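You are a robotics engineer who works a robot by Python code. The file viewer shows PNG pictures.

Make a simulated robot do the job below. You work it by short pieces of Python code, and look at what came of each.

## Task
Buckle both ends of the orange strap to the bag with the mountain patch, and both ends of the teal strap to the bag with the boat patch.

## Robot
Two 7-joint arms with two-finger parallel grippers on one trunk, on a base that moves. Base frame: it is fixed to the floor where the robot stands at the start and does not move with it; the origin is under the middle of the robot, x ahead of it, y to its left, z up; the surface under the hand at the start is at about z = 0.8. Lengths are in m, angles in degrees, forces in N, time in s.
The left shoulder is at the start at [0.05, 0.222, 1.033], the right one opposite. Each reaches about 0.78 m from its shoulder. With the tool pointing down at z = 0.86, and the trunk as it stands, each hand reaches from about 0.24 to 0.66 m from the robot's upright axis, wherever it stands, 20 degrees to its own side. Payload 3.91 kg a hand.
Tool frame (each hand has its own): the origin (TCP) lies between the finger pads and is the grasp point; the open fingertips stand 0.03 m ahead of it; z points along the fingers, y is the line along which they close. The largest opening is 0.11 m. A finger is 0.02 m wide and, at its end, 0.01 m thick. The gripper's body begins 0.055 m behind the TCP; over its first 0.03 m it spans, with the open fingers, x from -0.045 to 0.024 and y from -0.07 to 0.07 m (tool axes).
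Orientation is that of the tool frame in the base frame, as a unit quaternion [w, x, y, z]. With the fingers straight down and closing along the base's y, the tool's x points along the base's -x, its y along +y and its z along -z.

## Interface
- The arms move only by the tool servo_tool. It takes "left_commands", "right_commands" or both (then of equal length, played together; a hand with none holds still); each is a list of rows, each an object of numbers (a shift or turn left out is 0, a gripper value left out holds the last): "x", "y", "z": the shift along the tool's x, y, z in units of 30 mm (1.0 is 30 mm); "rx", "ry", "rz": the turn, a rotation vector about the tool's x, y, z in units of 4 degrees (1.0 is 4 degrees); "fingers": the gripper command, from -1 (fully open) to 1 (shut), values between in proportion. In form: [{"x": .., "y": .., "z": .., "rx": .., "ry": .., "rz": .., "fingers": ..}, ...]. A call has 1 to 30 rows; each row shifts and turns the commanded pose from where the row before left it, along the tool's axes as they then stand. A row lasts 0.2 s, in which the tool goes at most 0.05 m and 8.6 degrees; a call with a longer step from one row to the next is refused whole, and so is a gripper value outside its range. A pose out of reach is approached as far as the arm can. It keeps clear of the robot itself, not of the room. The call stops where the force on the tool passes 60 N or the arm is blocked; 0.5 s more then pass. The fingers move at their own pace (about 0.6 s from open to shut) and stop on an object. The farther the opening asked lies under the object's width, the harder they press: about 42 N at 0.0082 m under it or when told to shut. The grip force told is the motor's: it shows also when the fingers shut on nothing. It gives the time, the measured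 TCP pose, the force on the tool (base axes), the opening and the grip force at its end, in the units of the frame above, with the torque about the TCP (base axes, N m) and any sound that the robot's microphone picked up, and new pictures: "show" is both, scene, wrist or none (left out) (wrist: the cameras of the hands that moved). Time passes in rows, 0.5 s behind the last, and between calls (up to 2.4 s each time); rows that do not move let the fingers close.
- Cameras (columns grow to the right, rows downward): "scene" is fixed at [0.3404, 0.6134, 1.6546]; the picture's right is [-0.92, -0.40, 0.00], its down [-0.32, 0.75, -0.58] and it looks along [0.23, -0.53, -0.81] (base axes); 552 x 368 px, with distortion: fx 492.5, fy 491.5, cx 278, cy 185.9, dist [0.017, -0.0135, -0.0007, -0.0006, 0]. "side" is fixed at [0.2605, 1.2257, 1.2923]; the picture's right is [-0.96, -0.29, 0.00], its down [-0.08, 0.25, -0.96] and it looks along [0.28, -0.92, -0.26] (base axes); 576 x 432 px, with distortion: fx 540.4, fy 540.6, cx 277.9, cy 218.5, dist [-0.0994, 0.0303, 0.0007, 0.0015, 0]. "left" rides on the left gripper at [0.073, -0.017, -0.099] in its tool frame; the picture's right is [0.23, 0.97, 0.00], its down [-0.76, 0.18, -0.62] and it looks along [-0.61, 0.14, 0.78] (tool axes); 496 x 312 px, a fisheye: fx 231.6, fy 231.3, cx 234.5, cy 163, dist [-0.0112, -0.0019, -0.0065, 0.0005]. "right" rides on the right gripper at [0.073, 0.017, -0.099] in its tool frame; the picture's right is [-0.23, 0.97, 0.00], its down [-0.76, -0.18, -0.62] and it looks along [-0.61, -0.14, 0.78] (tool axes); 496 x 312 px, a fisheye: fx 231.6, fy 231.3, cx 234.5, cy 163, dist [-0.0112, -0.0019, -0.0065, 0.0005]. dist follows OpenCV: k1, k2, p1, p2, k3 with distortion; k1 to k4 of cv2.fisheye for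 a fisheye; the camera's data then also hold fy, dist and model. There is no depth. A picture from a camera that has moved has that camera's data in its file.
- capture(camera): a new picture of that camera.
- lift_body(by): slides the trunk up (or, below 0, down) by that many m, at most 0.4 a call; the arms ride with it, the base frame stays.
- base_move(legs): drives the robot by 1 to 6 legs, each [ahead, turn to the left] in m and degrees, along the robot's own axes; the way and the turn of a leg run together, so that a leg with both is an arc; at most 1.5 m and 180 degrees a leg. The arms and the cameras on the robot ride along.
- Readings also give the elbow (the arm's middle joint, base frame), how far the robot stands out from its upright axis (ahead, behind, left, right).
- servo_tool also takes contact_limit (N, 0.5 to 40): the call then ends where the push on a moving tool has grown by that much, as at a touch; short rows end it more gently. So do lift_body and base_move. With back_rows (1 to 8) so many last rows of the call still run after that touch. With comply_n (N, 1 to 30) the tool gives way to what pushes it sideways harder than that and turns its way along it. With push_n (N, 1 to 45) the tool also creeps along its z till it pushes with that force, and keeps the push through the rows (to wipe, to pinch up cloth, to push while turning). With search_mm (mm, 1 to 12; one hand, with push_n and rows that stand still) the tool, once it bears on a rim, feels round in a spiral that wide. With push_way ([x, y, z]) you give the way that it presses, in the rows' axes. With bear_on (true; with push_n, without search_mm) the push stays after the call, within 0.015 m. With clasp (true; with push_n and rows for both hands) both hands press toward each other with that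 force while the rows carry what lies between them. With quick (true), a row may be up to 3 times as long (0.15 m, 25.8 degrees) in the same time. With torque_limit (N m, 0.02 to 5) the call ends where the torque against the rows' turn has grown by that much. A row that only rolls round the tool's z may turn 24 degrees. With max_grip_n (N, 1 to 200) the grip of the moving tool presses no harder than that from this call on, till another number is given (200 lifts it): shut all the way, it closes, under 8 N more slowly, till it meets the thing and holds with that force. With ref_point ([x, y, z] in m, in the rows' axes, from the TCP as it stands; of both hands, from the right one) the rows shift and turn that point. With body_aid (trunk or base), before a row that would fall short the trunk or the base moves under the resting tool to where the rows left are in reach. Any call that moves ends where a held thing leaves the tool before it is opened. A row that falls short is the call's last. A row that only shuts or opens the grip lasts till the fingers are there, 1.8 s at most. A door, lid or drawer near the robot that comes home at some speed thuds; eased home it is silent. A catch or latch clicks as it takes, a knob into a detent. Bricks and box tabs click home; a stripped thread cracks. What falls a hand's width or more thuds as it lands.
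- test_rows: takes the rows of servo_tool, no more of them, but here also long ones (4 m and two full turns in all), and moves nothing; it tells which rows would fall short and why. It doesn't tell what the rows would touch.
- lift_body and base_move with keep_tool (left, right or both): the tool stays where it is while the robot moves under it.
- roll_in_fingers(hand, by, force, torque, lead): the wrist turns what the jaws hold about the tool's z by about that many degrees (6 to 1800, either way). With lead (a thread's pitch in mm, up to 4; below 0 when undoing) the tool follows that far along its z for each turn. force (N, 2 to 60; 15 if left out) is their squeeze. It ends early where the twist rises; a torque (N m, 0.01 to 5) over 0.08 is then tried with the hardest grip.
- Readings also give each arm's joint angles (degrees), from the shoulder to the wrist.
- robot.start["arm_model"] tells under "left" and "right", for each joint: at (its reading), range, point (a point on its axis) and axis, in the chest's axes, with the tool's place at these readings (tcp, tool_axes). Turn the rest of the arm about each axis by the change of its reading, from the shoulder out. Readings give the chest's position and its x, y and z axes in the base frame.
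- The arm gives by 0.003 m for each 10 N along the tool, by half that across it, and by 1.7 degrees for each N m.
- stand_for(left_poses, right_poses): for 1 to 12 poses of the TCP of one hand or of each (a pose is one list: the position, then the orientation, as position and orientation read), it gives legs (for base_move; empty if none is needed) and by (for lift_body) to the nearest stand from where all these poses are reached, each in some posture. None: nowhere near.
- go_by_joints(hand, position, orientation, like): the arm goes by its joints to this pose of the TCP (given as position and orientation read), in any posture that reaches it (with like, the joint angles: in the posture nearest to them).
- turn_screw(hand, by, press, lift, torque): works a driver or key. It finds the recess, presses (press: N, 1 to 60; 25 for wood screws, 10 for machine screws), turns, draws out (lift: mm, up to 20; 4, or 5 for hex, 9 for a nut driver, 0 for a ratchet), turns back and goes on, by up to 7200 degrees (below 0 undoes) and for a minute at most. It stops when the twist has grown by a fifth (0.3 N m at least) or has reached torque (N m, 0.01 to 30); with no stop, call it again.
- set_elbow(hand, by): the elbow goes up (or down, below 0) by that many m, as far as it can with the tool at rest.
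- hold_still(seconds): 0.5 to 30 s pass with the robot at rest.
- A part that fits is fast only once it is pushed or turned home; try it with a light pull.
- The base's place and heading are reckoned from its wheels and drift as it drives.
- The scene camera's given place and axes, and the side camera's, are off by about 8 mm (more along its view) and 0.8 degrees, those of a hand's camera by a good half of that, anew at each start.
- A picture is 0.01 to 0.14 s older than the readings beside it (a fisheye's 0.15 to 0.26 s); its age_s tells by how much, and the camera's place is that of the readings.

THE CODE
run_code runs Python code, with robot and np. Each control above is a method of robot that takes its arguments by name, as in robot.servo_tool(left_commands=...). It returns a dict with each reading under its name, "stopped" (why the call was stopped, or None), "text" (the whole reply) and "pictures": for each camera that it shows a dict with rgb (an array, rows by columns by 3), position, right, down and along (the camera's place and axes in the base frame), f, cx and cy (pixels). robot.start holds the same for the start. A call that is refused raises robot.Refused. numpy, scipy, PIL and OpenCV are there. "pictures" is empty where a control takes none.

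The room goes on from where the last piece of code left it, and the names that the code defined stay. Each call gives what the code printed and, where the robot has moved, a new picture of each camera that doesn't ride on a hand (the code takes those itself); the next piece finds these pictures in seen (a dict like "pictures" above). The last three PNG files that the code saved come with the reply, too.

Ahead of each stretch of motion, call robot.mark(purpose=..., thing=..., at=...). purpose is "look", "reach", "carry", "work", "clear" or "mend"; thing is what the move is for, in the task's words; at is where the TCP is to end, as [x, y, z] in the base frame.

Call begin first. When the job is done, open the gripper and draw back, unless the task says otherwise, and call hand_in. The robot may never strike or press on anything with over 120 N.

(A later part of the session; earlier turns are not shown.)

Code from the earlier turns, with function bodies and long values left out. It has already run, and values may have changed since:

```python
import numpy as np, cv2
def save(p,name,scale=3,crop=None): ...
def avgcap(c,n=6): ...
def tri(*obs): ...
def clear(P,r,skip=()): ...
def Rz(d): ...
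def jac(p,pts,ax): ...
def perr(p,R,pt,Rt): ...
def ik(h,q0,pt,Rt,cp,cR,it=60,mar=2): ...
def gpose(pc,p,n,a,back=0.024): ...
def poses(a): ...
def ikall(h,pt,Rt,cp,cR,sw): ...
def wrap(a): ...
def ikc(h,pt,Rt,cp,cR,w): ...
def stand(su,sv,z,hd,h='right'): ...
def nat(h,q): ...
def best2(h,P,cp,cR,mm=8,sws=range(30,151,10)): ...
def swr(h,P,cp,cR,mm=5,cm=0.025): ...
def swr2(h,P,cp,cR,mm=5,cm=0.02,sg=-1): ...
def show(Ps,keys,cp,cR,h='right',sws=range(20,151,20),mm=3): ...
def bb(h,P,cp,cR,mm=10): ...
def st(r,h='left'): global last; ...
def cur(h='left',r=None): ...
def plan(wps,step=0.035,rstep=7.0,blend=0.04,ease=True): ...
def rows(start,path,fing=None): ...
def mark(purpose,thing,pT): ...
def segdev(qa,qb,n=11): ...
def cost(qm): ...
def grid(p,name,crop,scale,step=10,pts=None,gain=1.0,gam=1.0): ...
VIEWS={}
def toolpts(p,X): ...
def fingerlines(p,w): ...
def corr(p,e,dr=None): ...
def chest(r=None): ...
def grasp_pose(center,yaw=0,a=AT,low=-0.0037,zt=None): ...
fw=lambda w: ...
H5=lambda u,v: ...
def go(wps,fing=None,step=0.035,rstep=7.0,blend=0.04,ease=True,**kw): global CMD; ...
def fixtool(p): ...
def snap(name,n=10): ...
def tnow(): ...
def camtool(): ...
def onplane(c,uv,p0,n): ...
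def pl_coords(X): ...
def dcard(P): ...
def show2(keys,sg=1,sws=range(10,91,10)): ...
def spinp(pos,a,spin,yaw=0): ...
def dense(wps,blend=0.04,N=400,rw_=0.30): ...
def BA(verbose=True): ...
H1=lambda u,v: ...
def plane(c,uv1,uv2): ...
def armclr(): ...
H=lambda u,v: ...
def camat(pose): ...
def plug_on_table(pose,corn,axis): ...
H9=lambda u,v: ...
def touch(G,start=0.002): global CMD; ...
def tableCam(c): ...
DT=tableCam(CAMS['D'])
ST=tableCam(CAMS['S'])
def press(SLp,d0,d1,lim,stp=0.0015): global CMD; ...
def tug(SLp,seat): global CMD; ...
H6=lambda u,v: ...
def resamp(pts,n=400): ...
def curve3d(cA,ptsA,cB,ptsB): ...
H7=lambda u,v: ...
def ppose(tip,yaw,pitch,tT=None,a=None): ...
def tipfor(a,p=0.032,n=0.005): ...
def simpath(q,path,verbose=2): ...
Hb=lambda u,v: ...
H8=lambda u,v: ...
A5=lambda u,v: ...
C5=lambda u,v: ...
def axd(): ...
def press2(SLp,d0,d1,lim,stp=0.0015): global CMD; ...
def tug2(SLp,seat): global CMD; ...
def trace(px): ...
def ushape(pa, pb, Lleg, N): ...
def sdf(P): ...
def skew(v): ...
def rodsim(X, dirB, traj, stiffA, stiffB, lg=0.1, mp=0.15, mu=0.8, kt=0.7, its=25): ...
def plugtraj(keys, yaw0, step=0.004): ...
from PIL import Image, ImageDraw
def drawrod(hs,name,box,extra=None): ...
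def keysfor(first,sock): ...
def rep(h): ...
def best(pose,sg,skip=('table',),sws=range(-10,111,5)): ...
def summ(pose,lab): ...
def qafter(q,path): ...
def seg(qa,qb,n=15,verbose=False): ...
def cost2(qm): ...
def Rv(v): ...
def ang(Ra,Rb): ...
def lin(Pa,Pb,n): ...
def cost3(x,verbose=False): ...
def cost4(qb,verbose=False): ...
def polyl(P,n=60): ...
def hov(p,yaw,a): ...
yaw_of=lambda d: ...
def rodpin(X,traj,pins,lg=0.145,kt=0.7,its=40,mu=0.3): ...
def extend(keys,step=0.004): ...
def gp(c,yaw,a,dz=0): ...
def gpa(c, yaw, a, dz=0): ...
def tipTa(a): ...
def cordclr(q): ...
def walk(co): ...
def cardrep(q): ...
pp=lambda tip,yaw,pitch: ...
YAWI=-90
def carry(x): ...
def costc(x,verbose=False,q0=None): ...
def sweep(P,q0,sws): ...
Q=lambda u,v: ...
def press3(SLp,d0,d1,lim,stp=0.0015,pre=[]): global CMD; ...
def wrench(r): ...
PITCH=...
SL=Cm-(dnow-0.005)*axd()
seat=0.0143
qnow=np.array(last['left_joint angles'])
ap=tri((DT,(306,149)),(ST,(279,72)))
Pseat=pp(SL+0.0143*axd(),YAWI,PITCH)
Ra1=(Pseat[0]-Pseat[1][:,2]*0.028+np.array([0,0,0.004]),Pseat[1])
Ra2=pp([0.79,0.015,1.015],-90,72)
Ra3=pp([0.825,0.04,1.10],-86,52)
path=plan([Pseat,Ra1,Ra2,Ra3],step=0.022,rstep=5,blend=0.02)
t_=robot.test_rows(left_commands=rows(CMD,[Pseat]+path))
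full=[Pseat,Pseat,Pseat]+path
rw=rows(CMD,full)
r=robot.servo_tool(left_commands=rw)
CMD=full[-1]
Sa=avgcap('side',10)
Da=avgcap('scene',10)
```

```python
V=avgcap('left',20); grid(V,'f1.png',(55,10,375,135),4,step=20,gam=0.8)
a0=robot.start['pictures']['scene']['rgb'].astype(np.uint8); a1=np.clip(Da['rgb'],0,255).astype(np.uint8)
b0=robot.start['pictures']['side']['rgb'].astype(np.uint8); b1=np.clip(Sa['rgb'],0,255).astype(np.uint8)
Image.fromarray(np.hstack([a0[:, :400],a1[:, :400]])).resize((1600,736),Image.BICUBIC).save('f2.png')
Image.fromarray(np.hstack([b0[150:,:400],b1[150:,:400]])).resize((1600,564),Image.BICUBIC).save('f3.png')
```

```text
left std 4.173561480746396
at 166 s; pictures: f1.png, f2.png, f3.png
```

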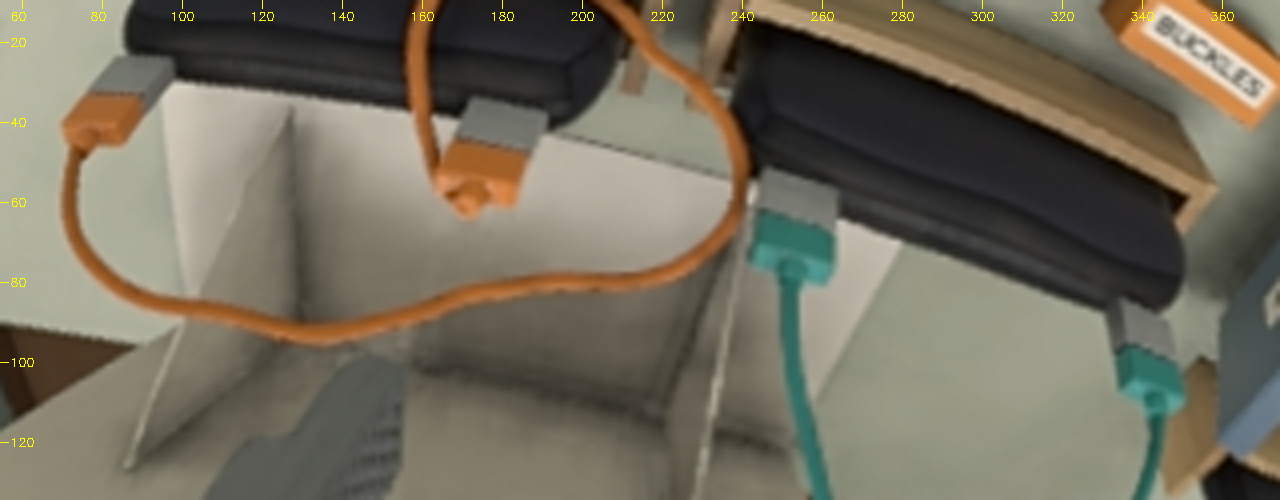

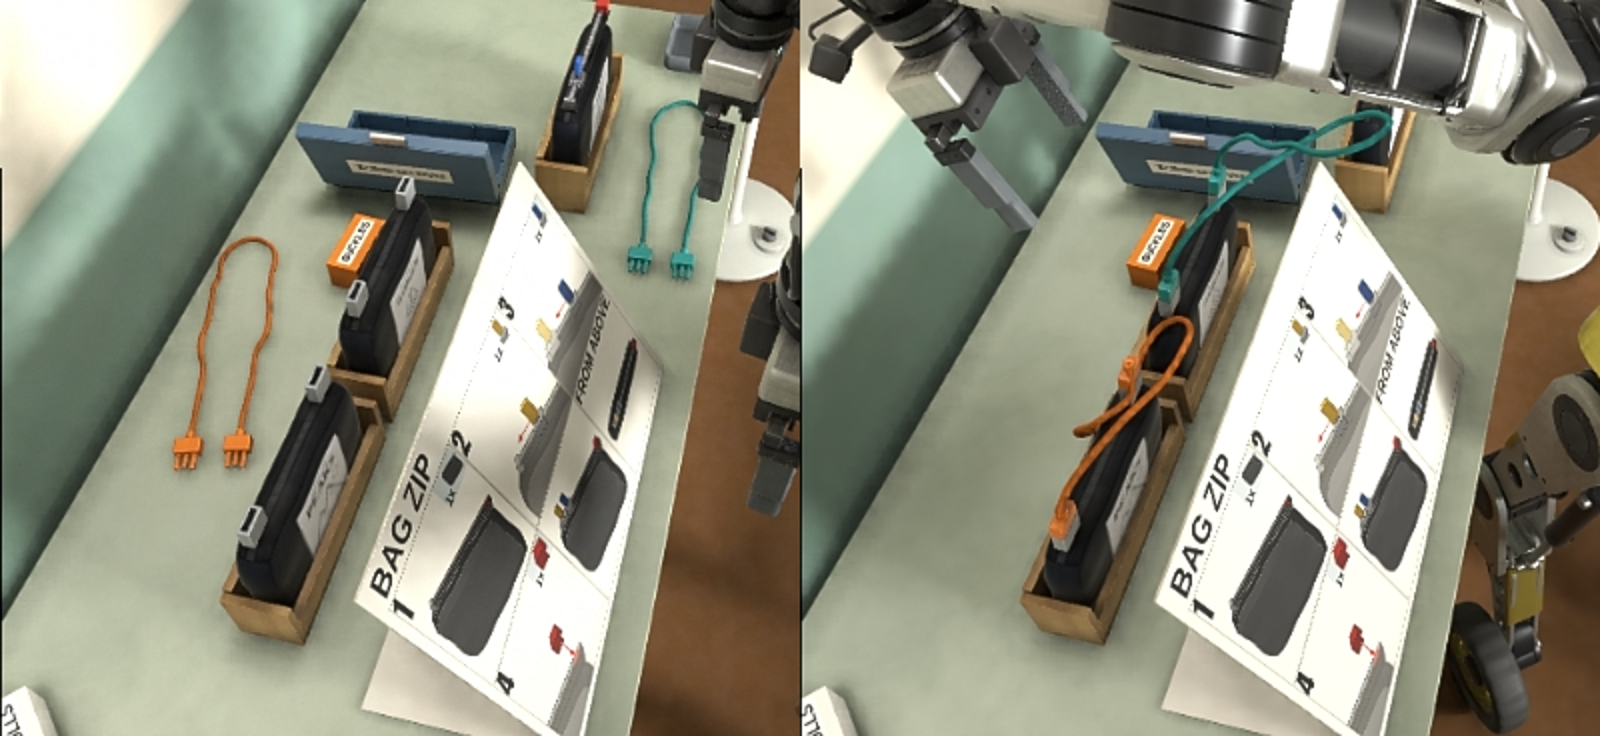

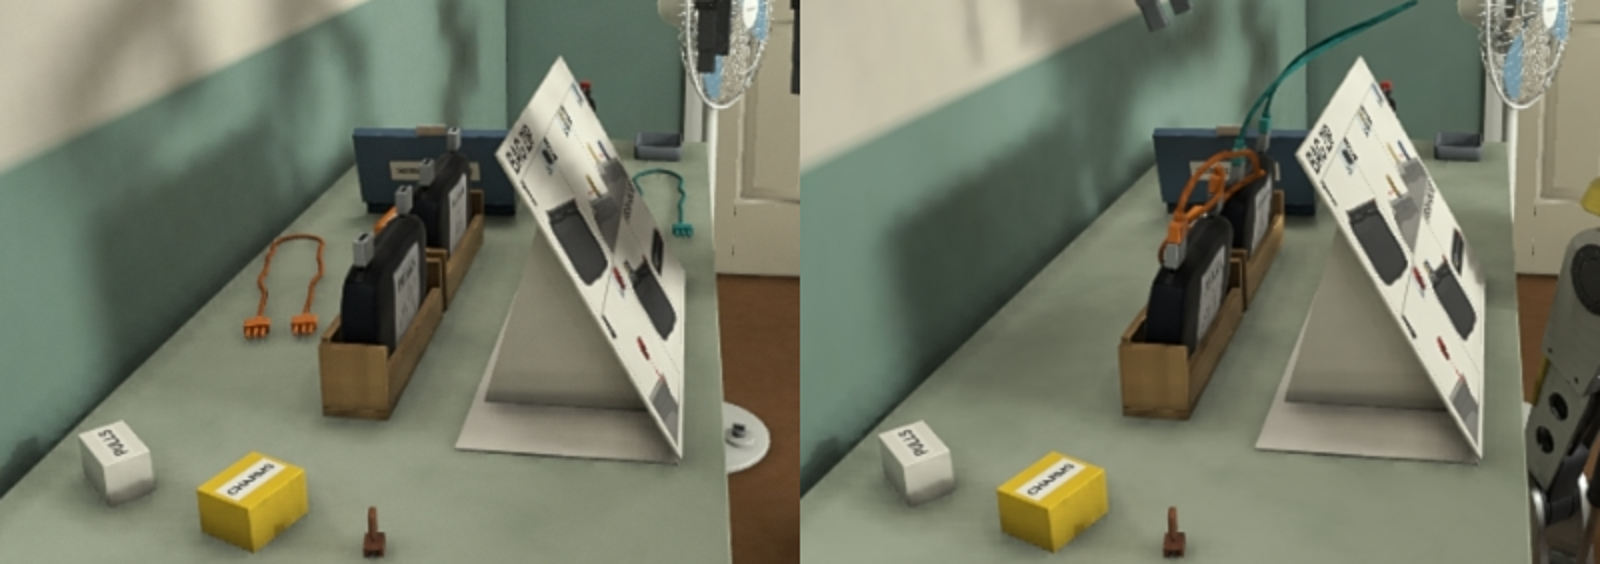

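Request:
hand_in()

```text
Handed in.
```

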